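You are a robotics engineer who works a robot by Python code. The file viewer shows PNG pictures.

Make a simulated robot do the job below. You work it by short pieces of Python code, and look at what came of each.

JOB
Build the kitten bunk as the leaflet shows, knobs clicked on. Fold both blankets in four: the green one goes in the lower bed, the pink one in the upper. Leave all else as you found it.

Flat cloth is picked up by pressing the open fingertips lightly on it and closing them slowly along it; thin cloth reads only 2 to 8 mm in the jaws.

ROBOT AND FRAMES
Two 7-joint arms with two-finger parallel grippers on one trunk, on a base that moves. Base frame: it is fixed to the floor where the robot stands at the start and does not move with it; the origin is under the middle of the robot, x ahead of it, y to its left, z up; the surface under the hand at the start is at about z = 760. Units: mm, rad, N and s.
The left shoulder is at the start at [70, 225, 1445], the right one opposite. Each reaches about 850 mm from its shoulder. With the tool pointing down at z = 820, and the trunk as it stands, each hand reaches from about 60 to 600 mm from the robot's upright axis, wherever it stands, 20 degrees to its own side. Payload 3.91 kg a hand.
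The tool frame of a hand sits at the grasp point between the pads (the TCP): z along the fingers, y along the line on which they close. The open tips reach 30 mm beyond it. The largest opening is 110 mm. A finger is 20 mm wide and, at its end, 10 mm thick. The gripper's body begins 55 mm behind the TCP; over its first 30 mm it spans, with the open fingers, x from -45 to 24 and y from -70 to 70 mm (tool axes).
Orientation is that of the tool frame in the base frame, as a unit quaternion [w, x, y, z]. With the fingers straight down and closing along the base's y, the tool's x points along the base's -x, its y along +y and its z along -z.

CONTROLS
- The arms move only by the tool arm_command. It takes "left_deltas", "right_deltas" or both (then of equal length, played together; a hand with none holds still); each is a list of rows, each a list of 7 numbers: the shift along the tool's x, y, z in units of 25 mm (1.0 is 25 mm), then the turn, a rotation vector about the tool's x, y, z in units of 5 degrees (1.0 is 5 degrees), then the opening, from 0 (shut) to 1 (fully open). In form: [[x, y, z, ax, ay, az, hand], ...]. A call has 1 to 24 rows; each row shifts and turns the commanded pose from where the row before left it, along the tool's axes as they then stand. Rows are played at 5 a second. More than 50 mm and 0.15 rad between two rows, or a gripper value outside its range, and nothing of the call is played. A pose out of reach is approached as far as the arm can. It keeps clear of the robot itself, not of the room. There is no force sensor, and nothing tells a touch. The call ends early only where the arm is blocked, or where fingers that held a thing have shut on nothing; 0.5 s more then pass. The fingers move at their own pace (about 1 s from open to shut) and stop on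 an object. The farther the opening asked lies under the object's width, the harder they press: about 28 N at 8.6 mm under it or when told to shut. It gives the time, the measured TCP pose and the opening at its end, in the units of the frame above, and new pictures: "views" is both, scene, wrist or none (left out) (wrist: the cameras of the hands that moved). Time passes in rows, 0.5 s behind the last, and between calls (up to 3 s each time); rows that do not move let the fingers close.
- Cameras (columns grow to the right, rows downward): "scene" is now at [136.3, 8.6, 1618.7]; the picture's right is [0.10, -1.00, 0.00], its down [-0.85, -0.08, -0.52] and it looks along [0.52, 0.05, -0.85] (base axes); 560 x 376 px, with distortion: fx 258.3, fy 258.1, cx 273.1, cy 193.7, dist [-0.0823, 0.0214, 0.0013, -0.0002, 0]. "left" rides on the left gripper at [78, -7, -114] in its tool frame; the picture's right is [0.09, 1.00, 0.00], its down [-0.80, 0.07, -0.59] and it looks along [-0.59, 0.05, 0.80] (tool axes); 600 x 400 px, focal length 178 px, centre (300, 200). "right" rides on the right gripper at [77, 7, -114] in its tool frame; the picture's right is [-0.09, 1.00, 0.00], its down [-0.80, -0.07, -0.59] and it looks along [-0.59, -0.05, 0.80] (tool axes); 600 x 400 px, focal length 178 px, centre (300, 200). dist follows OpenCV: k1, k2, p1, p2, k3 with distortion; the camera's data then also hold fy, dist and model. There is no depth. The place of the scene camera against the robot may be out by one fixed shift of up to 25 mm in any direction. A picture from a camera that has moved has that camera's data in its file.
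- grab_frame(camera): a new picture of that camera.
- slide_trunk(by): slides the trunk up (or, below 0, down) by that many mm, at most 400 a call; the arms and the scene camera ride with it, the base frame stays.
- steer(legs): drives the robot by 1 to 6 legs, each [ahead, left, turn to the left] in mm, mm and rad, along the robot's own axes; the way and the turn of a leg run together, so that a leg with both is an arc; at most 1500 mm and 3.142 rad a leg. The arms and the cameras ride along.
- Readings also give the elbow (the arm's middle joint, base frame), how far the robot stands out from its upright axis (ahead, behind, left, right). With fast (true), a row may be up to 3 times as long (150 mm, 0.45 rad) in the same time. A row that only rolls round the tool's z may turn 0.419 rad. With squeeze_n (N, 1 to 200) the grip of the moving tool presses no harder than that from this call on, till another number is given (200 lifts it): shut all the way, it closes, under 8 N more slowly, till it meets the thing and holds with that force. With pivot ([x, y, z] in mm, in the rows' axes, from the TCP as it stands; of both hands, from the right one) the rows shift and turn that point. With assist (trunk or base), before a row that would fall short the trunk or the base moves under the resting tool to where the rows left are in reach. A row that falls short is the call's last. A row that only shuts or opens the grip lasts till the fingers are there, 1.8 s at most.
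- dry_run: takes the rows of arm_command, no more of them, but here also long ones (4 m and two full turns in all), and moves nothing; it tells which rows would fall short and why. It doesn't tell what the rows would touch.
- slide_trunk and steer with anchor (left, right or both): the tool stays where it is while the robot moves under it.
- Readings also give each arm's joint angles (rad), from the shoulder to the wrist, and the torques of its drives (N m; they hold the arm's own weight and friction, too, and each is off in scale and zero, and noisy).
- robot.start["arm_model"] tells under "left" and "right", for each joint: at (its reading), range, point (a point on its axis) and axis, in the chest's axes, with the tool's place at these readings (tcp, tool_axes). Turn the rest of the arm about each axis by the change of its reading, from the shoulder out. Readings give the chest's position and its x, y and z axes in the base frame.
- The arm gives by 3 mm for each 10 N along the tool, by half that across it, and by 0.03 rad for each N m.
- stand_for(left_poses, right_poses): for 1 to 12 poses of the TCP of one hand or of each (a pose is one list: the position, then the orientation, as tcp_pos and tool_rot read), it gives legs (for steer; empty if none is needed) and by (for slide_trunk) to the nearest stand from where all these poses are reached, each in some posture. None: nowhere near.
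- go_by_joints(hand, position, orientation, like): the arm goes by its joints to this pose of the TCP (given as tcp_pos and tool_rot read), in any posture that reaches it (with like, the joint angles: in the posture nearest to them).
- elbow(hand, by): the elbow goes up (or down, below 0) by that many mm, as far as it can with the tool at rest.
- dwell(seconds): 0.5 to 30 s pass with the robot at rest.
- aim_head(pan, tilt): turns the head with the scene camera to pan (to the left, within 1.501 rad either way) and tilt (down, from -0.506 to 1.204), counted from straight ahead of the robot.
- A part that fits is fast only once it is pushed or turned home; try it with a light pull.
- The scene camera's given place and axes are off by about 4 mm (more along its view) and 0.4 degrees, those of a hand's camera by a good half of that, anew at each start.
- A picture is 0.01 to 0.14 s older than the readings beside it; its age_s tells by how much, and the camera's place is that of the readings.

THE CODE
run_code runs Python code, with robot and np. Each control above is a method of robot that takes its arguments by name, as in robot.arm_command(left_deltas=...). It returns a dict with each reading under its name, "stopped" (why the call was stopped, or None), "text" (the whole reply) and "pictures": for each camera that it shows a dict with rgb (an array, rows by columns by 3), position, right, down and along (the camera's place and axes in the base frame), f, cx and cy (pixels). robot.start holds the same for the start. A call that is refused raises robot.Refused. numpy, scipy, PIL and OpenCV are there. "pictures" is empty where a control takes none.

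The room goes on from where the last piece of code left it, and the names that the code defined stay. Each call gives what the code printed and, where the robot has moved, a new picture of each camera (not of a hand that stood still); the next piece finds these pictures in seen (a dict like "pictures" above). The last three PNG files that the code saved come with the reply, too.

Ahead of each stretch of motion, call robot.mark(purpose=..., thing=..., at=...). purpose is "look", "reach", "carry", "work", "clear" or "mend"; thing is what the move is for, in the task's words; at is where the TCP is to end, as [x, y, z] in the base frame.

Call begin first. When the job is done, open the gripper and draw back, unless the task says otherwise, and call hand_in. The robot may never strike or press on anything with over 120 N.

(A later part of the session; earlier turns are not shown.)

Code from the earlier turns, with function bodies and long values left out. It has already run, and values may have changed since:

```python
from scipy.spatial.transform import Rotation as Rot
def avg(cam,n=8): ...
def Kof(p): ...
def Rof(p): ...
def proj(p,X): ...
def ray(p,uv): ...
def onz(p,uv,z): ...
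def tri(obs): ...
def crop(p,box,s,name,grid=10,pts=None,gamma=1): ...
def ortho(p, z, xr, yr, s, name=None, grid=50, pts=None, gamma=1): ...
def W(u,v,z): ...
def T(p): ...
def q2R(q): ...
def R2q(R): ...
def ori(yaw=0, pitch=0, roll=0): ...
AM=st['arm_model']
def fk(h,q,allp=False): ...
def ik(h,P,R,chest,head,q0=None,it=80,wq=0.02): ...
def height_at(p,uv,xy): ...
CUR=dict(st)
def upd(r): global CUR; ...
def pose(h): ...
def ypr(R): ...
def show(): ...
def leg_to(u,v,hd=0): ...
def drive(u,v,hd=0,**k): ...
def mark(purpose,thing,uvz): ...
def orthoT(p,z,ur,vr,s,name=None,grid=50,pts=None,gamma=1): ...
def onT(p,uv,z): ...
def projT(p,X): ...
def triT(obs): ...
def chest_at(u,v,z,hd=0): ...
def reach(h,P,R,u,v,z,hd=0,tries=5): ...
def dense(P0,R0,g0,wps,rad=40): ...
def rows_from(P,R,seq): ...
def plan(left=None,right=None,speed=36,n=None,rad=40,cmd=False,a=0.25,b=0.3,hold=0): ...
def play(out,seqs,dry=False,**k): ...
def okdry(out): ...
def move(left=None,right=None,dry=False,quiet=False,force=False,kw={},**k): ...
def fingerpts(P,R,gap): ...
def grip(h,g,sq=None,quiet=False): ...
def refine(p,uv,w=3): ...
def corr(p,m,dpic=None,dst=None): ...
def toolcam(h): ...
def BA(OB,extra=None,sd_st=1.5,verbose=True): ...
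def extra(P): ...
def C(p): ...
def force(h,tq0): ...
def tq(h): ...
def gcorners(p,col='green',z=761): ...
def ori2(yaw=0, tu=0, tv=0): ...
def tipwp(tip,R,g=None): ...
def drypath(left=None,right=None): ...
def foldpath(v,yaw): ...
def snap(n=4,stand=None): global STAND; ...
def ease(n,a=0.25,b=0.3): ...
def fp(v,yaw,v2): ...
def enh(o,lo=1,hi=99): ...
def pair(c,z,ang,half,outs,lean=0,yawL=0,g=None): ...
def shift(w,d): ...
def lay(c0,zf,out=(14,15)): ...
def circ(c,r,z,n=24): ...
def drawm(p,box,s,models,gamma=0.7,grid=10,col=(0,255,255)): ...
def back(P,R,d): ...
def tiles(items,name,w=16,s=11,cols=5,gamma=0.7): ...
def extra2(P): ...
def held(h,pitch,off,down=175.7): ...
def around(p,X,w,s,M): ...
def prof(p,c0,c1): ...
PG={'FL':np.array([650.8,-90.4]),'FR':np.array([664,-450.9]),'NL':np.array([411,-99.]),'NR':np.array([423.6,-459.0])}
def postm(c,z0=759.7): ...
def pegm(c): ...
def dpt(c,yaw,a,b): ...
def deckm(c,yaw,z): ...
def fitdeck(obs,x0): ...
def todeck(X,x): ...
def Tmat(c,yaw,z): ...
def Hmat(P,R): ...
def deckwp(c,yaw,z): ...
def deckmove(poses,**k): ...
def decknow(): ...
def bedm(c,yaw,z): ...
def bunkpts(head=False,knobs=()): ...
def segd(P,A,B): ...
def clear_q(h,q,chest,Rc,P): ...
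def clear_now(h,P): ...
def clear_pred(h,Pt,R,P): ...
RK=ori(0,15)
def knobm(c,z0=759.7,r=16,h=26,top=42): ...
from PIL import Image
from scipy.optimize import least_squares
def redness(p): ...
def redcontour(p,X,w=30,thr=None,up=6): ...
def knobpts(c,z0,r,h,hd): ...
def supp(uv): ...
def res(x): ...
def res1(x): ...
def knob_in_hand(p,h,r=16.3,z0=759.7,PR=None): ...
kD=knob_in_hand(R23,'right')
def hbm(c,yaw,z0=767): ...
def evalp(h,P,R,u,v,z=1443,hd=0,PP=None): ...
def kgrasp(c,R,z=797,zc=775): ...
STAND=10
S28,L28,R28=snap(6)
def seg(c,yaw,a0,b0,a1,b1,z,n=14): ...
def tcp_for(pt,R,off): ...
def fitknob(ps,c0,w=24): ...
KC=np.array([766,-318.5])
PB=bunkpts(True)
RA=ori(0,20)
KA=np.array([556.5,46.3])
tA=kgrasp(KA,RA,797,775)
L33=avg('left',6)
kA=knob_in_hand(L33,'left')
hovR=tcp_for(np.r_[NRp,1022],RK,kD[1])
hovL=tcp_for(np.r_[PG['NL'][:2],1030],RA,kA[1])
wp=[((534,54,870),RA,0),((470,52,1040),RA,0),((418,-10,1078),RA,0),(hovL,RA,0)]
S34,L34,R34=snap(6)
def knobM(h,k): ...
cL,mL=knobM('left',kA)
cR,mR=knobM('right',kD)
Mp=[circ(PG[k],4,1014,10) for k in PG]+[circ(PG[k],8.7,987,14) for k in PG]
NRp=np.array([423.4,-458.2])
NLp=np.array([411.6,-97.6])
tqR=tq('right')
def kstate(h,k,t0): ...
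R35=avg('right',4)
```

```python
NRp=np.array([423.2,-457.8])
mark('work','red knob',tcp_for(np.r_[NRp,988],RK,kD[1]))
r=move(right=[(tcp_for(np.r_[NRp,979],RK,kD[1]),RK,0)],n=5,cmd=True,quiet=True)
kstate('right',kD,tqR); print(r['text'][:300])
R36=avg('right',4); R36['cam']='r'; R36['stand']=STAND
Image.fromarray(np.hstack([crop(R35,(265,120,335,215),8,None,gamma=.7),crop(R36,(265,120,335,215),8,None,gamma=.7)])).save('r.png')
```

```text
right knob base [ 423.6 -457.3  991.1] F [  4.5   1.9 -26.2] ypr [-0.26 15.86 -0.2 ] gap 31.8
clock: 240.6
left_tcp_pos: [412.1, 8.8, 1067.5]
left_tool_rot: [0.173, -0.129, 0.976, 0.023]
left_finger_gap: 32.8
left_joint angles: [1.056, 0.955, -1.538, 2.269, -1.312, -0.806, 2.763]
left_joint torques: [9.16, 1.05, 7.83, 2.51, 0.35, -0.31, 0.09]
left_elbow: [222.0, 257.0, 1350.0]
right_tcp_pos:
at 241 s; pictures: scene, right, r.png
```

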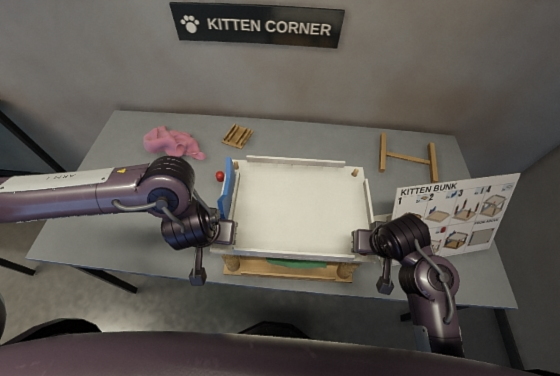

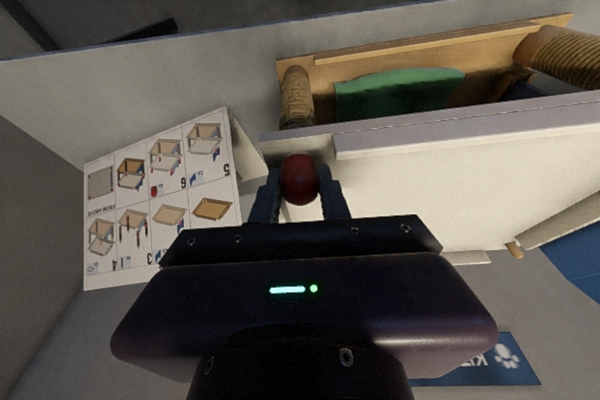

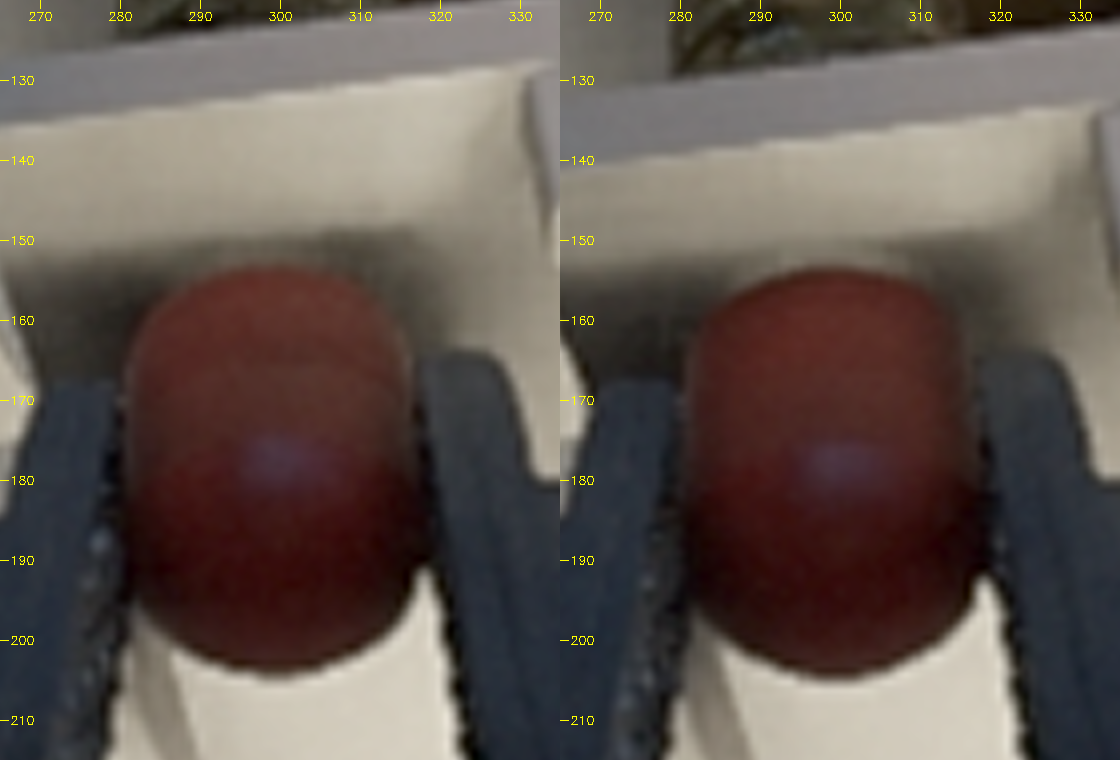

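```python
print(r['text'][300:])
r=move(right=[(tcp_for(np.r_[NRp,970],RK,kD[1]),RK,0)],n=3,cmd=True,quiet=True)
kstate('right',kD,tqR); print(r['stopped'])
R37=avg('right',4); R37['cam']='r'; R37['stand']=STAND
Image.fromarray(np.hstack([crop(R36,(265,120,335,215),8,None,gamma=.7),crop(R37,(265,120,335,215),8,None,gamma=.7)])).save('r.png')
```

```text
[522.3, -332.9, 1028.4]
right_tool_rot: [0.137, -0.127, 0.982, 0.016]
right_finger_gap: 31.8
right_joint angles: [-0.396, 0.079, -0.045, 2.178, -0.401, -1.496, 0.49]
right_joint torques: [-2.84, 0.26, -1.55, -2.22, -0.26, -0.06, 0.01]
right_elbow: [152.0, -493.0, 1160.0]
right joints allow a turn about the tool's z of: [3.84, -4.363]
trunk travel left (down, up): [-938.0, 2.0]
robot x, y, heading: [114.0, -245.8, 0.267]
stands out: [400.0, 260.0, 520.0, 300.0]
chest position: [113.2, -245.5, 1443.0]
chest axes: [[0.9654, 0.2609, 0.0005], [-0.2609, 0.9654, -0.001], [-0.0007, 0.0009, 1.0]]
head pan, tilt: [0.096, 1.018]
right knob base [ 423.9 -457.5  986. ] F [  4.2   2.6 -32.9] ypr [-0.06 16.25  0.07] gap 31.8
None
at 242 s; pictures: scene, right, r.png
```

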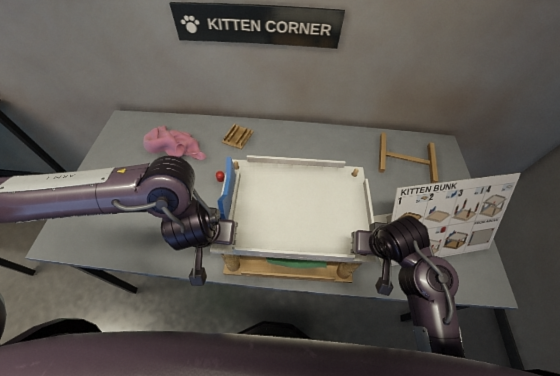

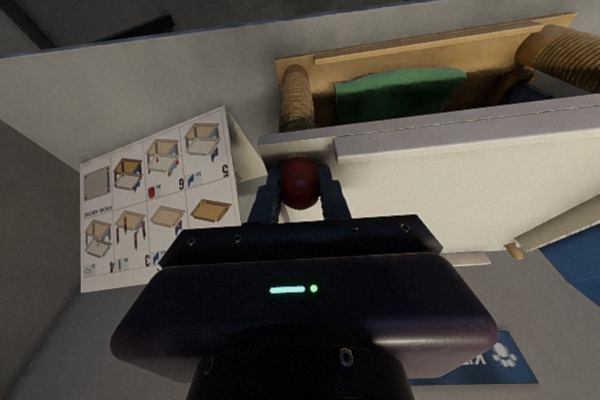

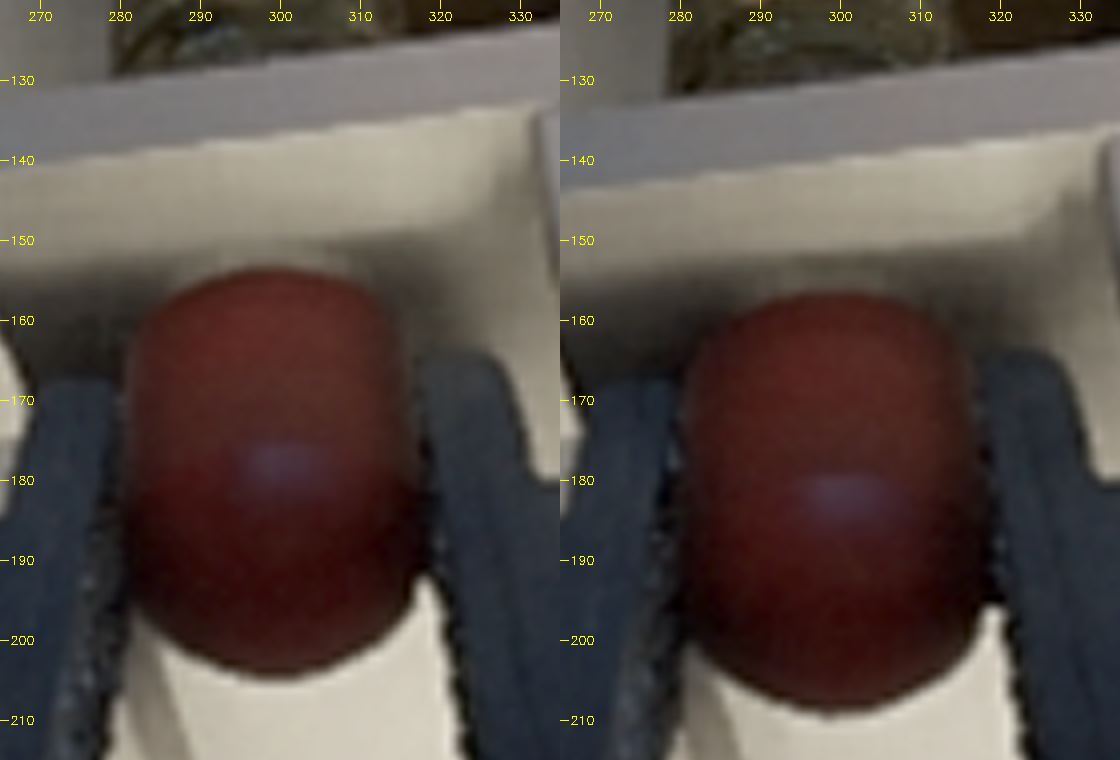

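```python
r=move(right=[(tcp_for(np.r_[423.4,-457.6,993],RK,kD[1]),RK,0)],n=4,cmd=True,quiet=True)
kstate('right',kD,tqR); print(r['stopped'])
S38,L38,R38=snap(6)
Image.fromarray(np.hstack([crop(R37,(250,50,345,215),6,None,gamma=.7),crop(R38,(250,50,345,215),6,None,gamma=.7)])).save('r.png')
Image.fromarray(np.vstack([crop(L34,(0,10,150,130),5,None,gamma=.7),crop(L38,(0,10,150,130),5,None,gamma=.7)])).save('l.png')
```

```text
right knob base [ 424.2 -457.4  990.7] F [ 0.5 -0.6  7.4] ypr [ 0.27 14.95 -0.04] gap 31.8
None
at 243 s; pictures: scene, right, r.png, l.png
```

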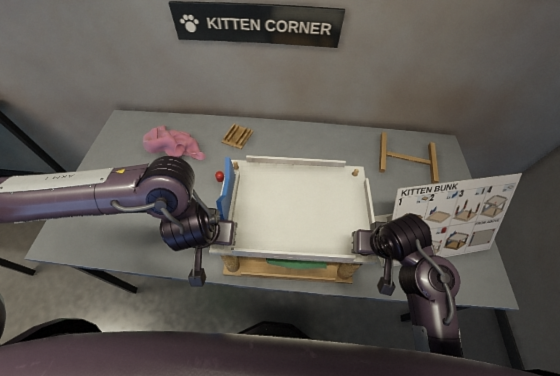

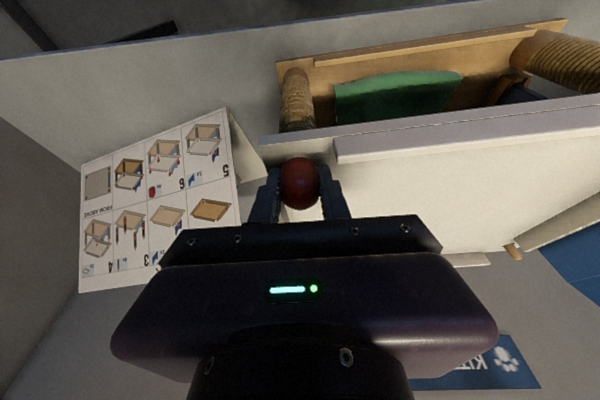

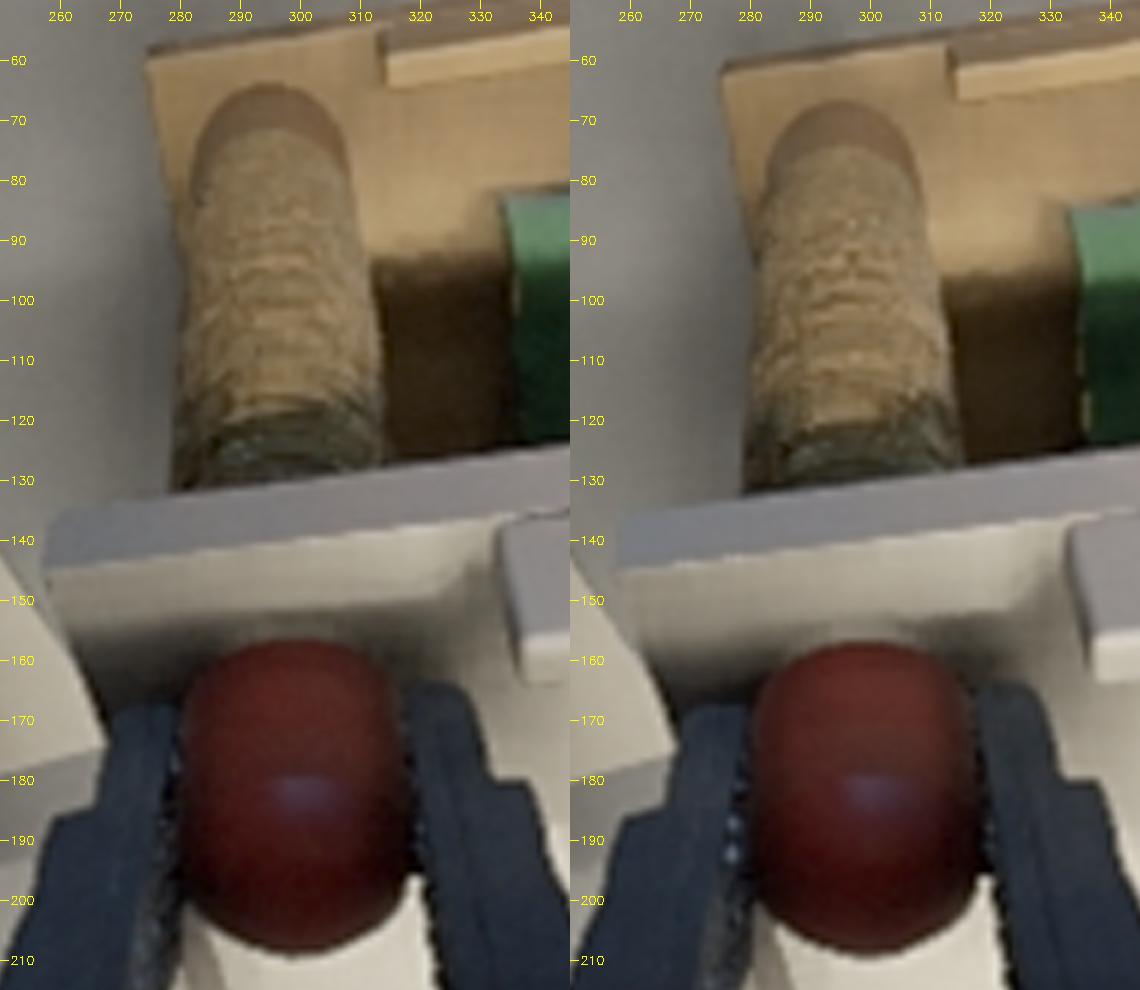

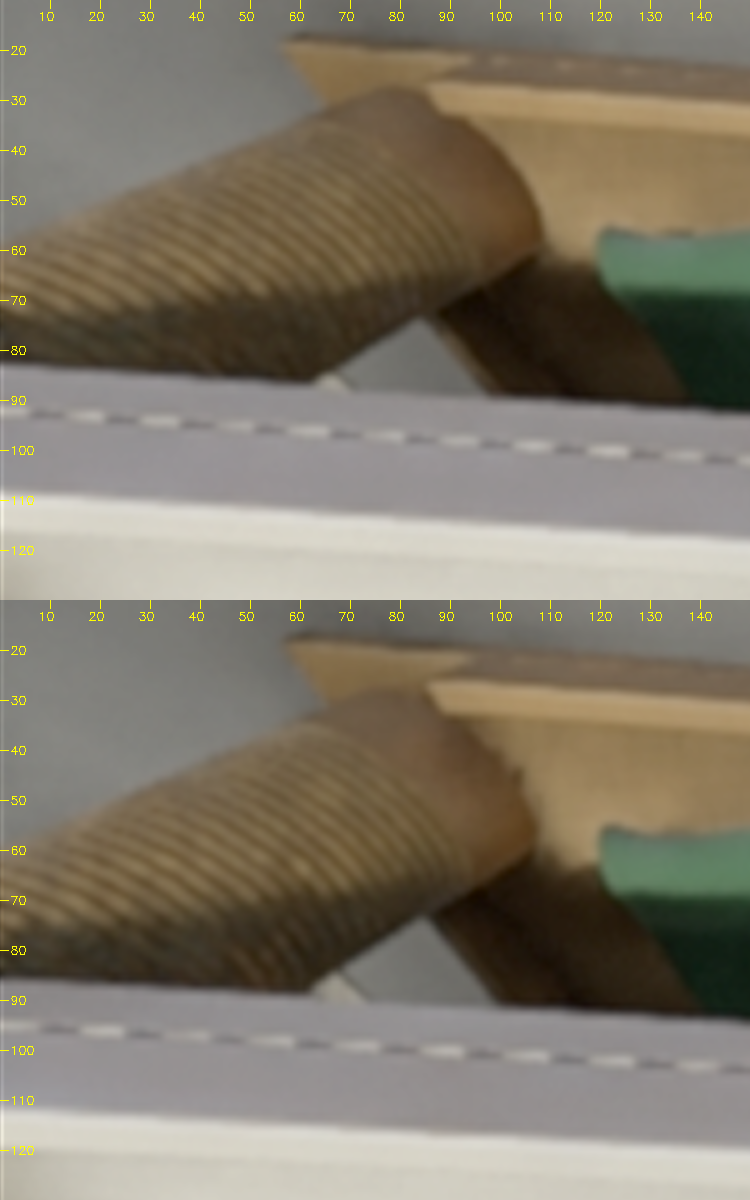

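```python
move(right=[(tcp_for(np.r_[423.3,-457.7,981.5],RK,kD[1]),RK,0)],n=3,cmd=True,quiet=True)
kstate('right',kD,tqR)
tqL=tq('left')
mark('carry','red knob',tcp_for(np.r_[NLp,991],RA,kA[1]))
move(left=[(tcp_for(np.r_[NLp,1018],RA,kA[1]),RA,0),(tcp_for(np.r_[NLp,999],RA,kA[1]),RA,0)],n=6,rad=2,quiet=True)
kstate('left',kA,tqL); show()
S39,L39,R39=snap(4)
Image.fromarray(np.hstack([crop(R37,(250,50,345,215),5,None,gamma=.7),crop(R39,(250,50,345,215),5,None,gamma=.7),crop(L39,(255,50,350,215),5,None,gamma=.7)])).save('r.png')
```

```text
right knob base [ 423.7 -457.4  986.1] F [ 2.6  0.5 -7.8] ypr [ 0.16 15.32  0.05] gap 31.8
left knob base [412.1 -97.7 999.1] F [-0.1  0.1  0.3] ypr [ 0.02 19.99  0.03] gap 32.8
t 245.3 stopped None base uv [  46.45 -266.98] head 0.27 chest z 1442.6 out [400.0, 260.0, 520.0, 290.0]
  left [ 404.19  -98.49 1036.4 ] ypr [ 0.02 19.99  0.03] gap 32.8 elb [ 273.07  191.75 1340.  ] q [ 0.99  0.96 -1.57  2.2  -1.16 -0.86  2.62] tq [ 8.74  2.16  7.23  3.11  0.36 -0.33  0.1 ]
  right [ 419.24 -456.95 1023.5 ] ypr [ 0.16 15.17 -0.05] gap 31.8 elb [  18.77 -512.4  1159.  ] q [-0.4   0.07 -0.04  2.17 -0.4  -1.49  0.47] tq [ 1.48 -0.39 -0.4   5.07 -0.07  0.37  0.04]
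at 245 s; pictures: scene, right, left, r.png
```

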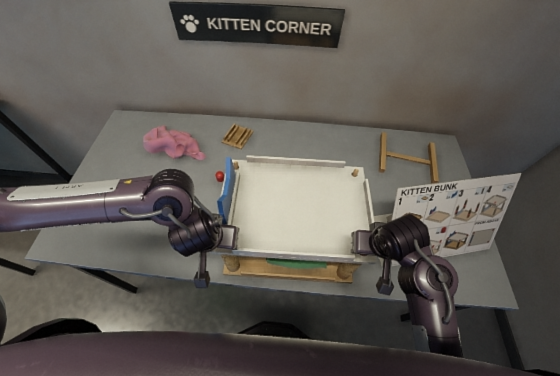

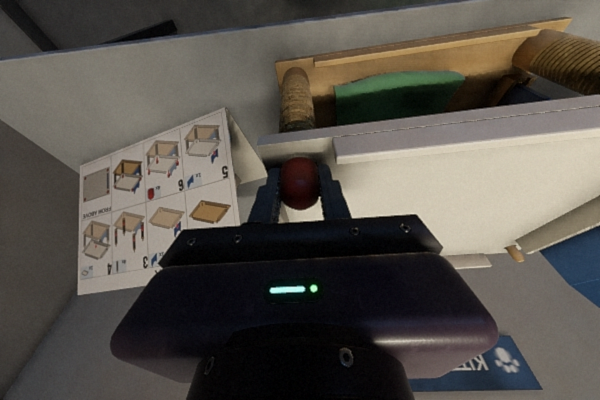

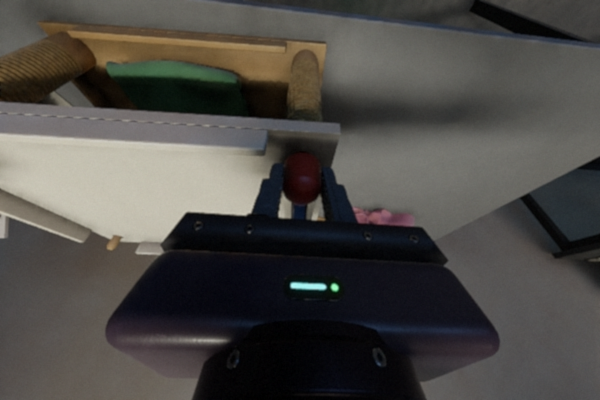

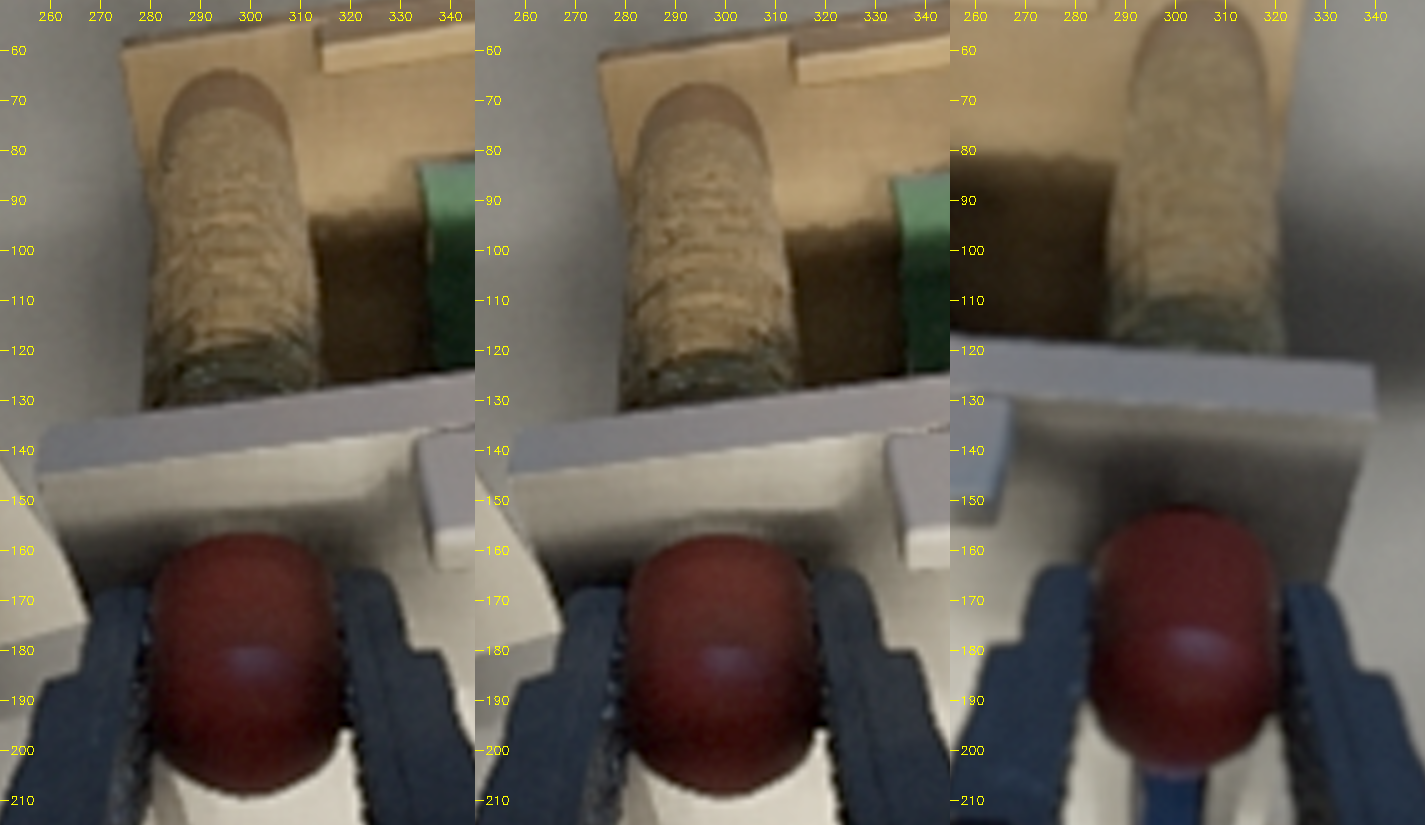

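```python
mark('work','red knob',tcp_for(np.r_[NLp,991],RA,kA[1]))
move(left=[(tcp_for(np.r_[NLp,977.5],RA,kA[1]),RA,0)],n=5,cmd=True,quiet=True)
kstate('left',kA,tqL)
L40=avg('left',4); L40['cam']='l'; L40['stand']=STAND
zs=T(pose('left')[0]+pose('left')[1]@kA[1])[2]
Image.fromarray(np.hstack([crop(L39,(255,100,350,215),6,None,gamma=.7),crop(L40,(255,100,350,215),6,None,gamma=.7)])).save('l.png')
```

```text
left knob base [413.  -98.5 987.2] F [  3.4  -1.7 -26.2] ypr [-0.29 21.03 -0.05] gap 33.0
at 247 s; pictures: scene, left, l.png
```

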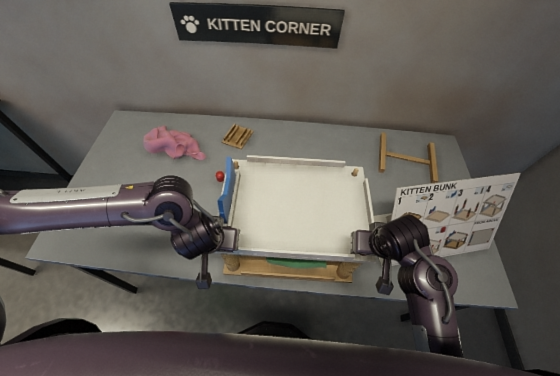

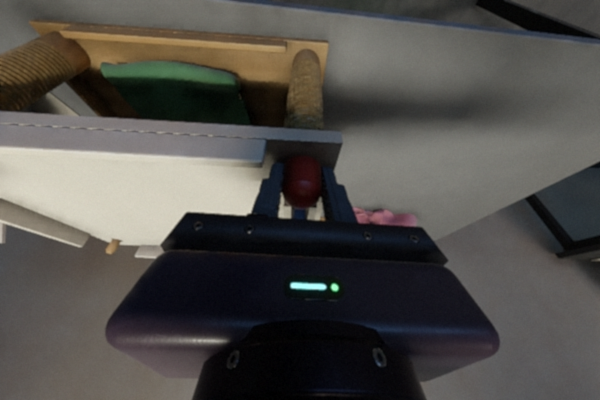

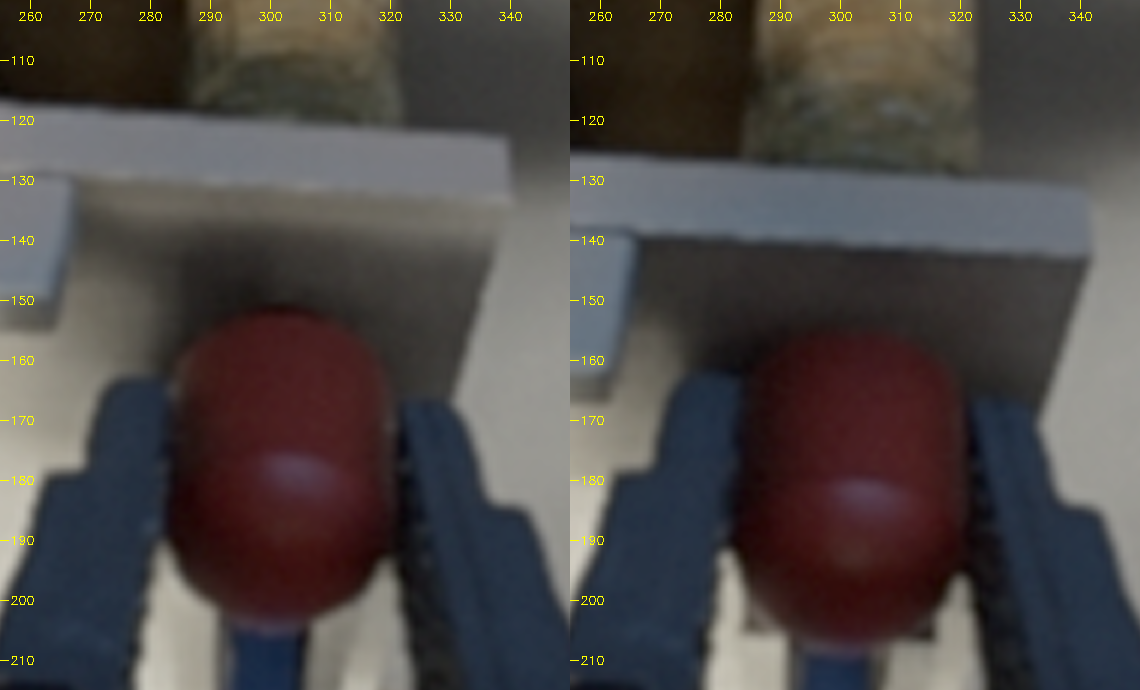

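```python
def gapz(p,edge,base,zd=989.):
    e=np.ravel(onT(C(p),edge,zd)); zs=np.arange(975,1005,.1)
    d=np.array([np.ravel(onT(C(p),base,z))[0]-e[0] for z in zs]); 
    return e.round(1),round(zs[np.argmin(np.abs(d-13.7))]-zd,1)
print('D',gapz(R36,(299,137.4),(299,153.5)),gapz(R37,(299,140.3),(299,156.6)),'D free',gapz(R35,(299,132.4),(299,153.2)))
print('A',gapz(L40,(302,140.5),(302,154.3)),'A free',gapz(L39,(302,131.5),(302,151.2)))
move(left=[(tcp_for(np.r_[412.3,-98,992.5],RA,kA[1]),RA,0)],n=4,cmd=True,quiet=True)
kstate('left',kA,tqL)
L41=avg('left',4); L41['cam']='l'; L41['stand']=STAND
Image.fromarray(np.hstack([crop(L40,(255,40,350,215),6,None,gamma=.7),crop(L41,(255,40,350,215),6,None,gamma=.7)])).save('l.png')
```

```text
D (array([ 392.9, -454.2,  989. ]), np.float64(2.8)) (array([ 392.2, -454.5,  989. ]), np.float64(2.8)) D free (array([ 392.3, -454.6,  989. ]), np.float64(9.7))
A (array([ 382.2, -101.3,  989. ]), np.float64(0.6)) A free (array([ 382.1, -100.7,  989. ]), np.float64(8.0))
left knob base [413.7 -97.4 989.6] F [-2.4  0.1 13.4] ypr [-0.44 20.19 -0.03] gap 32.8
at 248 s; pictures: scene, left, l.png
```

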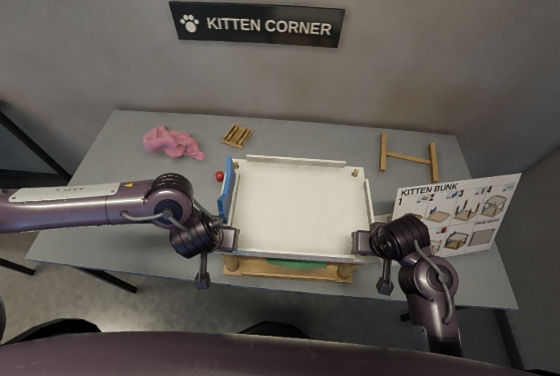

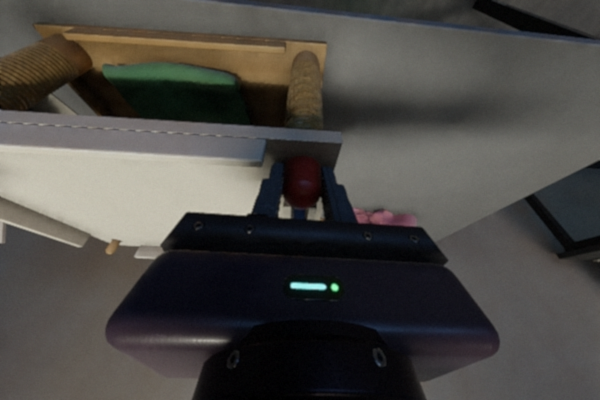

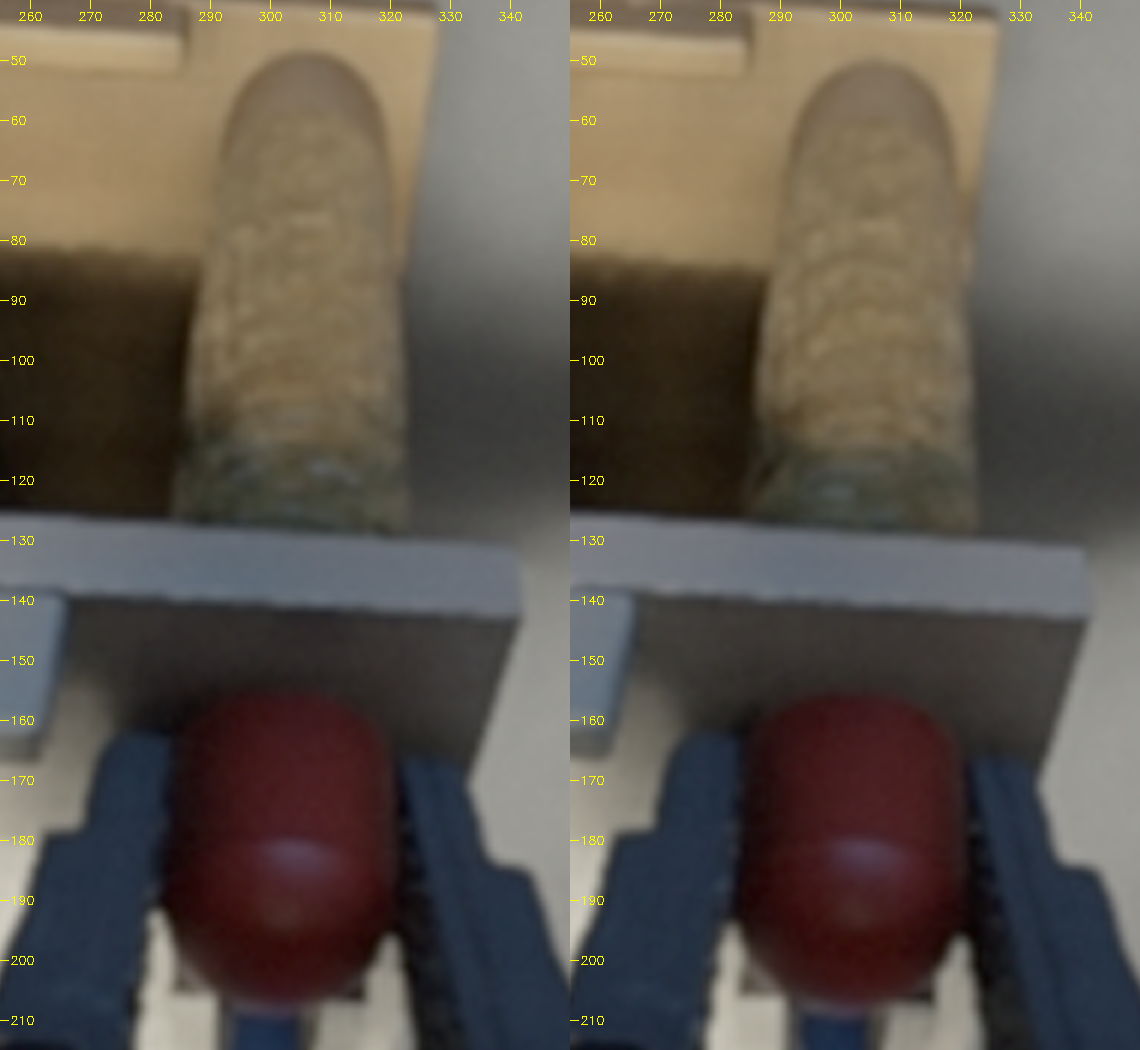

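```python
PB3=bunkpts(True,('NL','NR')); PB3=PB3+np.array([0,0,3.])
def solve_sw(h,P,R,u,v,z=1443,hd=0,n=6):
    c,hh=chest_at(u,v,z,hd); Rc=Rot.from_euler('z',hh).as_matrix(); out=[]
    for q3 in ((0,-0.7,-1.3) if h=='left' else (0,-0.7,-1.3)):
        q0=np.array([0.4,0.3-0.3*q3,q3,0.9,-0.5,-1.0,0.])
        # seed q7 by a scan
        best=None
        for q7 in np.linspace(-2.8,2.8,9):
            q0[6]=q7; p_,r_=fk(h,q0); e=np.linalg.norm(Rot.from_matrix(Rc.T@R@r_.T).as_rotvec())
            if best is None or e<best[0]: best=(e,q7)
        q0[6]=best[1]
        q,e,er=ik(h,W(*P),R,c,hh,q0,it=60)
        if e<1 and er<.01:
            cl=clear_q(h,q,c,Rc,PB3); out.append((min(cl.values()),q.round(2),cl))
    return out
import time; t0=time.time()
res_=[]
for h,vs in(('right',(-200,-280)),('left',(-300,-420))):
  for u in(300,340):
    for v in vs:
      for yaw in ((90,120,150,180) if h=='right' else (-90,-120,-150,-180)):
        for pit in(0,12,24):
            R=ori(yaw,pit)
            for m,q,cl in solve_sw(h,kgrasp(KC,R),R,u,v): res_.append((m,h,u,v,yaw,pit,q,cl))
print(time.time()-t0,len(res_))
res_.sort(key=lambda x:-x[0])
for r_ in res_[:40]: print(*r_)
```

```text
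1.897909164428711 246
52 left 340 -420 -150 24 [ 0.69 -0.03 -0.22  0.11 -0.76 -1.   -1.84] {'upper': 116, 'fore': 52, 'j5': 75, 'wrist': 101, 'body': 83, 'cam': 195}
52 left 340 -420 -180 24 [ 0.7  -0.14 -0.2   0.11 -0.35 -1.2  -2.6 ] {'upper': 140, 'fore': 52, 'j5': 70, 'wrist': 108, 'body': 102, 'cam': 210}
52 left 340 -420 -180 24 [ 0.7  -0.14 -0.2   0.1  -0.35 -1.2  -2.6 ] {'upper': 141, 'fore': 52, 'j5': 70, 'wrist': 108, 'body': 102, 'cam': 210}
51 right 340 -200 180 24 [ 0.7  -0.1  -0.23  0.1  -0.46 -1.19 -2.52] {'upper': 167, 'fore': 51, 'j5': 71, 'wrist': 108, 'body': 102, 'cam': 210}
51 right 340 -200 180 24 [ 0.7  -0.1  -0.24  0.11 -0.47 -1.19 -2.51] {'upper': 166, 'fore': 51, 'j5': 71, 'wrist': 108, 'body': 102, 'cam': 210}
50 left 340 -420 -150 24 [ 0.68 -0.03 -0.21  0.13 -0.76 -1.01 -1.84] {'upper': 113, 'fore': 50, 'j5': 74, 'wrist': 101, 'body': 83, 'cam': 195}
47 right 340 -200 150 24 [ 0.69 -0.   -0.23  0.12 -0.8  -0.99 -1.82] {'upper': 157, 'fore': 47, 'j5': 69, 'wrist': 99, 'body': 80, 'cam': 190}
46 right 340 -200 150 24 [ 0.68 -0.   -0.23  0.13 -0.8  -1.   -1.82] {'upper': 156, 'fore': 46, 'j5': 68, 'wrist': 99, 'body': 80, 'cam': 190}
39 right 340 -280 150 24 [ 0.67 -0.16 -0.12  0.13 -0.49 -1.08 -2.01] {'upper': 153, 'fore': 39, 'j5': 57, 'wrist': 99, 'body': 80, 'cam': 190}
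38 left 340 -300 -180 12 [ 0.65 -0.29 -0.54  0.18 -0.44 -1.01 -2.2 ] {'upper': 91, 'fore': 38, 'j5': 44, 'wrist': 73, 'body': 82, 'cam': 175}
38 left 340 -420 -180 24 [ 0.6  -0.14 -0.17  0.27 -0.27 -1.29 -2.68] {'upper': 126, 'fore': 38, 'j5': 63, 'wrist': 108, 'body': 102, 'cam': 210}
37 right 340 -280 150 24 [ 0.66 -0.16 -0.12  0.14 -0.49 -1.09 -2.01] {'upper': 151, 'fore': 37, 'j5': 57, 'wrist': 99, 'body': 80, 'cam': 190}
37 left 340 -300 -180 12 [ 0.63 -0.28 -0.53  0.2  -0.43 -1.02 -2.21] {'upper': 88, 'fore': 37, 'j5': 43, 'wrist': 73, 'body': 82, 'cam': 175}
33 left 300 -420 -120 12 [ 0.61  0.11 -0.76  0.48 -0.91 -0.63 -0.81] {'upper': 84, 'fore': 33, 'j5': 45, 'wrist': 54, 'body': 55, 'cam': 123}
31 right 340 -200 180 24 [ 0.57 -0.1  -0.16  0.34 -0.31 -1.32 -2.67] {'upper': 150, 'fore': 31, 'j5': 59, 'wrist': 108, 'body': 102, 'cam': 210}
31 left 340 -300 -150 12 [ 0.56 -0.18 -0.57  0.39 -0.62 -0.96 -1.53] {'upper': 57, 'fore': 31, 'j5': 46, 'wrist': 68, 'body': 67, 'cam': 162}
30 left 300 -420 -180 12 [ 0.64 -0.06 -0.46  0.3  -0.62 -1.03 -2.24] {'upper': 118, 'fore': 30, 'j5': 41, 'wrist': 73, 'body': 82, 'cam': 175}
30 left 340 -420 -120 12 [ 0.47  0.22 -0.78  0.78 -0.95 -0.68 -0.67] {'upper': 49, 'fore': 30, 'j5': 49, 'wrist': 55, 'body': 55, 'cam': 123}
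29 right 300 -200 120 12 [ 0.61  0.14 -0.76  0.5  -0.92 -0.62 -0.81] {'upper': 136, 'fore': 29, 'j5': 40, 'wrist': 52, 'body': 54, 'cam': 117}
29 right 300 -280 120 12 [ 0.66 -0.05 -0.75  0.33 -0.81 -0.66 -0.85] {'upper': 143, 'fore': 29, 'j5': 37, 'wrist': 52, 'body': 54, 'cam': 117}
29 left 300 -420 -180 12 [ 0.64 -0.06 -0.46  0.3  -0.61 -1.03 -2.25] {'upper': 118, 'fore': 29, 'j5': 41, 'wrist': 73, 'body': 82, 'cam': 175}
28 right 300 -280 150 12 [ 0.7  -0.17 -0.43  0.15 -0.54 -0.9  -1.77] {'upper': 161, 'fore': 28, 'j5': 32, 'wrist': 67, 'body': 65, 'cam': 158}
28 left 300 -420 -150 12 [ 0.61 -0.   -0.47  0.36 -0.75 -0.92 -1.63] {'upper': 103, 'fore': 28, 'j5': 42, 'wrist': 68, 'body': 67, 'cam': 162}
27 right 340 -200 120 12 [ 0.46  0.26 -0.78  0.8  -0.96 -0.66 -0.67] {'upper': 114, 'fore': 27, 'j5': 44, 'wrist': 52, 'body': 54, 'cam': 117}
27 right 340 -280 120 12 [ 0.49  0.08 -0.79  0.69 -0.87 -0.74 -0.69] {'upper': 116, 'fore': 27, 'j5': 42, 'wrist': 52, 'body': 54, 'cam': 117}
27 left 340 -300 -150 12 [ 0.54 -0.18 -0.54  0.41 -0.59 -0.99 -1.58] {'upper': 55, 'fore': 27, 'j5': 43, 'wrist': 68, 'body': 67, 'cam': 162}
26 right 300 -200 180 12 [ 0.62 -0.02 -0.46  0.34 -0.66 -1.03 -2.22] {'upper': 152, 'fore': 26, 'j5': 39, 'wrist': 73, 'body': 82, 'cam': 175}
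25 right 300 -200 180 12 [ 0.62 -0.02 -0.45  0.35 -0.65 -1.04 -2.23] {'upper': 150, 'fore': 25, 'j5': 38, 'wrist': 73, 'body': 82, 'cam': 175}
25 right 300 -280 150 12 [ 0.68 -0.16 -0.42  0.18 -0.54 -0.93 -1.78] {'upper': 157, 'fore': 25, 'j5': 30, 'wrist': 67, 'body': 65, 'cam': 158}
25 right 340 -280 150 24 [ 0.57 -0.17 -0.06  0.29 -0.41 -1.18 -2.1 ] {'upper': 136, 'fore': 25, 'j5': 50, 'wrist': 99, 'body': 80, 'cam': 190}
25 left 300 -420 -150 12 [ 0.6  -0.   -0.44  0.38 -0.74 -0.94 -1.66] {'upper': 101, 'fore': 25, 'j5': 40, 'wrist': 68, 'body': 67, 'cam': 162}
25 left 300 -420 -180 0 [ 0.59  0.16 -1.02  0.69 -0.82 -0.72 -1.62] {'upper': 76, 'fore': 27, 'j5': 25, 'wrist': 32, 'body': 67, 'cam': 138}
25 left 340 -300 -180 0 [ 0.56 -0.07 -1.07  0.62 -0.71 -0.84 -1.57] {'upper': 43, 'fore': 27, 'j5': 25, 'wrist': 32, 'body': 67, 'cam': 138}
25 left 340 -420 -180 0 [ 0.49  0.26 -1.03  0.92 -0.83 -0.79 -1.53] {'upper': 47, 'fore': 26, 'j5': 25, 'wrist': 32, 'body': 67, 'cam': 138}
24 right 340 -200 180 0 [ 0.49  0.3  -1.03  0.95 -0.84 -0.77 -1.53] {'upper': 118, 'fore': 24, 'j5': 25, 'wrist': 32, 'body': 67, 'cam': 137}
23 right 300 -200 150 12 [ 0.6   0.03 -0.46  0.39 -0.78 -0.92 -1.63] {'upper': 142, 'fore': 23, 'j5': 37, 'wrist': 67, 'body': 65, 'cam': 158}
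23 right 300 -200 180 0 [ 0.59  0.2  -1.02  0.72 -0.83 -0.71 -1.62] {'upper': 130, 'fore': 24, 'j5': 23, 'wrist': 32, 'body': 67, 'cam': 138}
23 left 300 -300 -120 12 [ 0.69 -0.23 -0.49  0.14 -0.51 -0.78 -1.19] {'upper': 89, 'fore': 23, 'j5': 25, 'wrist': 55, 'body': 55, 'cam': 123}
23 left 340 -300 -90 0 [ 0.54 -0.07 -1.02  0.63 -0.68 -0.87 -0.06] {'upper': 40, 'fore': 23, 'j5': 24, 'wrist': 32, 'body': 50, 'cam': 62}
22 right 300 -280 180 0 [ 0.63 -0.02 -1.02  0.53 -0.75 -0.76 -1.65] {'upper': 134, 'fore': 23, 'j5': 22, 'wrist': 32, 'body': 67, 'cam': 137}
at 248 s; pictures: none, as the robot has not moved
```

```python
def ikq3(h,P,R,u,v,z,q3,hd=0,q0=None):
    c,hh=chest_at(u,v,z,hd); Rc=Rot.from_euler('z',hh).as_matrix(); Pc=Rc.T@(W(*P)-c); Rl=Rc.T@R
    rg=np.array(AM[h]['range']); idx=[0,1,3,4,5,6]
    if q0 is None:
        q0=np.array([0.5,0.1-0.2*q3,q3,0.9,-0.5,-0.6,0.]); best=None
        for q7 in np.linspace(-2.8,2.8,9):
            q0[6]=q7; p_,r_=fk(h,q0); e=np.linalg.norm(Rot.from_matrix(Rl@r_.T).as_rotvec())
            if best is None or e<best[0]: best=(e,q7)
        q0[6]=best[1]
    def f(x):
        q=np.array(q0,float); q[2]=q3; q[idx]=x; p,r=fk(h,q); return np.r_[(Pc-p)/300,Rot.from_matrix(Rl@r.T).as_rotvec()]
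    lo,hi=rg[idx,0]+.05,rg[idx,1]-.05
    s=least_squares(f,np.clip(np.array(q0)[idx],lo+.01,hi-.01),bounds=(lo,hi),max_nfev=40)
    if np.linalg.norm(s.fun)>4e-3: return None
    q=np.array(q0,float); q[2]=q3; q[idx]=s.x; cl=clear_q(h,q,c,Rc,PB3)
    return min(cl.values()),q.round(2),cl
res_=[]
for h,vs in(('right',(-200,-280)),('left',(-280,-380))):
  for u in(300,345):
    for v in vs:
      for yaw in ((0,60,90,120,150,180) if h=='right' else (0,-60,-90,-120,-150,-180)):
        for pit in(0,12):
          for q3 in(-1.2,-1.6,-2.0):
            R=ori(yaw,pit); o=ikq3(h,kgrasp(KC,R),R,u,v,1443,q3)
            if o: res_.append((o[0],h,u,v,yaw,pit,o[1],o[2]))
res_.sort(key=lambda x:-x[0])
for r_ in res_[:45]: print(*r_)
```

```text
69 right 345 -200 180 12 [ 0.71  0.11 -1.2   0.52 -1.08 -0.52 -1.42] {'upper': 150, 'fore': 70, 'j5': 69, 'wrist': 73, 'body': 82, 'cam': 175}
69 right 345 -200 180 12 [ 0.82  0.1  -1.6   0.53 -1.06 -0.2  -1.18] {'upper': 165, 'fore': 83, 'j5': 69, 'wrist': 73, 'body': 82, 'cam': 175}
69 right 345 -200 180 12 [ 0.93  0.07 -2.    0.62 -0.96  0.09 -0.9 ] {'upper': 184, 'fore': 86, 'j5': 69, 'wrist': 73, 'body': 82, 'cam': 175}
69 left 345 -380 -180 12 [ 0.74 -0.08 -1.2   0.3  -1.03 -0.52 -1.46] {'upper': 113, 'fore': 76, 'j5': 69, 'wrist': 73, 'body': 82, 'cam': 175}
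69 left 345 -380 -180 12 [ 0.81 -0.15 -1.6   0.22 -1.05 -0.17 -1.23] {'upper': 137, 'fore': 84, 'j5': 69, 'wrist': 73, 'body': 82, 'cam': 175}
69 left 345 -380 -180 12 [ 0.88 -0.14 -2.    0.35 -1.    0.13 -0.93] {'upper': 140, 'fore': 83, 'j5': 69, 'wrist': 73, 'body': 82, 'cam': 175}
64 left 345 -380 -150 12 [ 0.69  0.06 -1.2   0.52 -1.02 -0.45 -0.9 ] {'upper': 78, 'fore': 68, 'j5': 64, 'wrist': 68, 'body': 67, 'cam': 162}
64 left 345 -380 -150 12 [ 0.81  0.05 -1.6   0.54 -0.99 -0.15 -0.63] {'upper': 99, 'fore': 80, 'j5': 64, 'wrist': 68, 'body': 67, 'cam': 162}
64 left 345 -380 -150 12 [ 0.92  0.03 -2.    0.63 -0.87  0.12 -0.33] {'upper': 123, 'fore': 82, 'j5': 64, 'wrist': 68, 'body': 67, 'cam': 162}
63 right 345 -200 150 12 [ 0.68  0.21 -1.2   0.65 -1.05 -0.42 -0.9 ] {'upper': 144, 'fore': 63, 'j5': 63, 'wrist': 67, 'body': 65, 'cam': 158}
63 right 345 -200 150 12 [ 0.81  0.21 -1.6   0.69 -0.99 -0.14 -0.65] {'upper': 166, 'fore': 77, 'j5': 63, 'wrist': 67, 'body': 65, 'cam': 158}
63 right 345 -200 150 12 [ 0.95  0.19 -2.    0.76 -0.85  0.12 -0.37] {'upper': 188, 'fore': 81, 'j5': 63, 'wrist': 67, 'body': 65, 'cam': 158}
63 right 345 -280 150 12 [ 0.71 -0.02 -1.2   0.43 -1.   -0.46 -0.91] {'upper': 148, 'fore': 65, 'j5': 63, 'wrist': 67, 'body': 65, 'cam': 158}
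63 right 345 -280 150 12 [ 0.81 -0.04 -1.6   0.44 -0.99 -0.14 -0.64] {'upper': 164, 'fore': 77, 'j5': 63, 'wrist': 67, 'body': 65, 'cam': 158}
63 right 345 -280 150 12 [ 0.9  -0.05 -2.    0.54 -0.89  0.14 -0.33] {'upper': 179, 'fore': 78, 'j5': 63, 'wrist': 67, 'body': 65, 'cam': 158}
49 left 300 -380 -120 12 [ 0.76 -0.02 -1.2   0.29 -0.92 -0.3  -0.52] {'upper': 102, 'fore': 56, 'j5': 49, 'wrist': 55, 'body': 55, 'cam': 123}
49 left 300 -380 -120 12 [ 0.83 -0.03 -1.6   0.32 -0.91 -0.01 -0.23] {'upper': 112, 'fore': 62, 'j5': 49, 'wrist': 55, 'body': 55, 'cam': 123}
49 left 345 -280 -120 12 [ 0.68 -0.14 -1.2   0.4  -0.86 -0.45 -0.4 ] {'upper': 65, 'fore': 56, 'j5': 49, 'wrist': 55, 'body': 55, 'cam': 123}
49 left 345 -280 -120 12 [ 0.78 -0.17 -1.6   0.38 -0.88 -0.15 -0.09] {'upper': 84, 'fore': 67, 'j5': 49, 'wrist': 55, 'body': 55, 'cam': 123}
49 left 345 -280 -120 12 [ 0.87 -0.18 -2.    0.47 -0.79  0.11  0.24] {'upper': 99, 'fore': 65, 'j5': 49, 'wrist': 55, 'body': 55, 'cam': 123}
49 left 345 -380 -120 12 [ 0.63  0.19 -1.2   0.75 -0.94 -0.44 -0.35] {'upper': 52, 'fore': 53, 'j5': 49, 'wrist': 55, 'body': 55, 'cam': 123}
49 left 345 -380 -120 12 [ 0.78  0.2  -1.6   0.78 -0.88 -0.17 -0.07] {'upper': 80, 'fore': 67, 'j5': 49, 'wrist': 55, 'body': 55, 'cam': 123}
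49 left 345 -380 -120 12 [ 0.94  0.16 -2.    0.84 -0.73  0.05  0.23] {'upper': 116, 'fore': 70, 'j5': 49, 'wrist': 55, 'body': 55, 'cam': 123}
48 left 300 -380 -120 12 [ 0.91 -0.01 -2.    0.47 -0.79  0.22  0.11] {'upper': 118, 'fore': 60, 'j5': 48, 'wrist': 55, 'body': 55, 'cam': 123}
46 right 300 -200 120 12 [ 0.74  0.15 -1.2   0.47 -0.96 -0.29 -0.51] {'upper': 156, 'fore': 50, 'j5': 46, 'wrist': 52, 'body': 54, 'cam': 117}
46 right 300 -200 120 12 [ 0.83  0.16 -1.6   0.52 -0.91 -0.02 -0.23] {'upper': 171, 'fore': 59, 'j5': 46, 'wrist': 52, 'body': 54, 'cam': 117}
46 right 345 -200 120 12 [ 0.62  0.33 -1.2   0.83 -0.95 -0.39 -0.37] {'upper': 140, 'fore': 49, 'j5': 46, 'wrist': 52, 'body': 54, 'cam': 117}
46 right 345 -200 120 12 [ 0.78  0.34 -1.6   0.87 -0.87 -0.14 -0.11] {'upper': 167, 'fore': 63, 'j5': 46, 'wrist': 52, 'body': 54, 'cam': 117}
46 right 345 -200 120 12 [ 0.95  0.31 -2.    0.93 -0.71  0.06  0.17] {'upper': 196, 'fore': 66, 'j5': 46, 'wrist': 52, 'body': 54, 'cam': 117}
46 right 345 -280 120 12 [ 0.64  0.13 -1.2   0.7  -0.93 -0.45 -0.35] {'upper': 135, 'fore': 49, 'j5': 46, 'wrist': 52, 'body': 54, 'cam': 117}
46 right 345 -280 120 12 [ 0.78  0.13 -1.6   0.72 -0.88 -0.18 -0.06] {'upper': 160, 'fore': 63, 'j5': 46, 'wrist': 52, 'body': 54, 'cam': 117}
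46 right 345 -280 120 12 [ 0.93  0.1  -2.    0.79 -0.74  0.05  0.25] {'upper': 188, 'fore': 66, 'j5': 46, 'wrist': 52, 'body': 54, 'cam': 117}
45 right 300 -200 120 12 [ 0.94  0.16 -2.    0.62 -0.76  0.21  0.09] {'upper': 190, 'fore': 59, 'j5': 45, 'wrist': 52, 'body': 54, 'cam': 117}
45 right 300 -280 120 12 [ 0.8  -0.16 -1.2   0.09 -0.89 -0.26 -0.57] {'upper': 176, 'fore': 54, 'j5': 45, 'wrist': 51, 'body': 53, 'cam': 116}
45 right 300 -280 120 12 [ 0.88 -0.12 -2.    0.33 -0.81  0.25  0.09] {'upper': 179, 'fore': 56, 'j5': 45, 'wrist': 52, 'body': 54, 'cam': 117}
27 left 300 -280 -90 12 [ 0.74 -0.23 -1.2   0.19 -0.74 -0.34  0.  ] {'upper': 89, 'fore': 37, 'j5': 27, 'wrist': 34, 'body': 50, 'cam': 72}
27 left 300 -380 -90 12 [ 0.66  0.17 -1.2   0.66 -0.83 -0.38  0.08] {'upper': 64, 'fore': 34, 'j5': 27, 'wrist': 34, 'body': 50, 'cam': 72}
27 left 300 -380 -90 12 [ 0.8   0.17 -1.6   0.69 -0.78 -0.14  0.39] {'upper': 81, 'fore': 45, 'j5': 27, 'wrist': 34, 'body': 50, 'cam': 72}
27 left 345 -280 -90 12 [ 0.59  0.01 -1.2   0.7  -0.75 -0.54  0.14] {'upper': 42, 'fore': 30, 'j5': 27, 'wrist': 34, 'body': 50, 'cam': 72}
27 left 345 -280 -90 12 [ 0.74  0.   -1.6   0.7  -0.76 -0.29  0.49] {'upper': 69, 'fore': 49, 'j5': 27, 'wrist': 34, 'body': 50, 'cam': 72}
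27 left 345 -280 -90 12 [ 0.89 -0.04 -2.    0.74 -0.67 -0.06  0.83] {'upper': 99, 'fore': 50, 'j5': 27, 'wrist': 34, 'body': 50, 'cam': 72}
27 left 345 -380 -90 12 [ 0.56  0.29 -1.2   0.94 -0.81 -0.48  0.16] {'upper': 43, 'fore': 31, 'j5': 27, 'wrist': 34, 'body': 50, 'cam': 72}
27 left 345 -380 -90 12 [ 0.75  0.3  -1.6   0.96 -0.74 -0.26  0.46] {'upper': 73, 'fore': 48, 'j5': 27, 'wrist': 34, 'body': 50, 'cam': 72}
27 left 345 -380 -90 12 [ 0.93  0.26 -2.    1.   -0.61 -0.08  0.76] {'upper': 112, 'fore': 50, 'j5': 27, 'wrist': 34, 'body': 50, 'cam': 72}
26 left 300 -280 -90 12 [ 0.79 -0.29 -1.6   0.12 -0.77 -0.06  0.31] {'upper': 104, 'fore': 43, 'j5': 26, 'wrist': 33, 'body': 49, 'cam': 71}
at 248 s; pictures: none, as the robot has not moved
```

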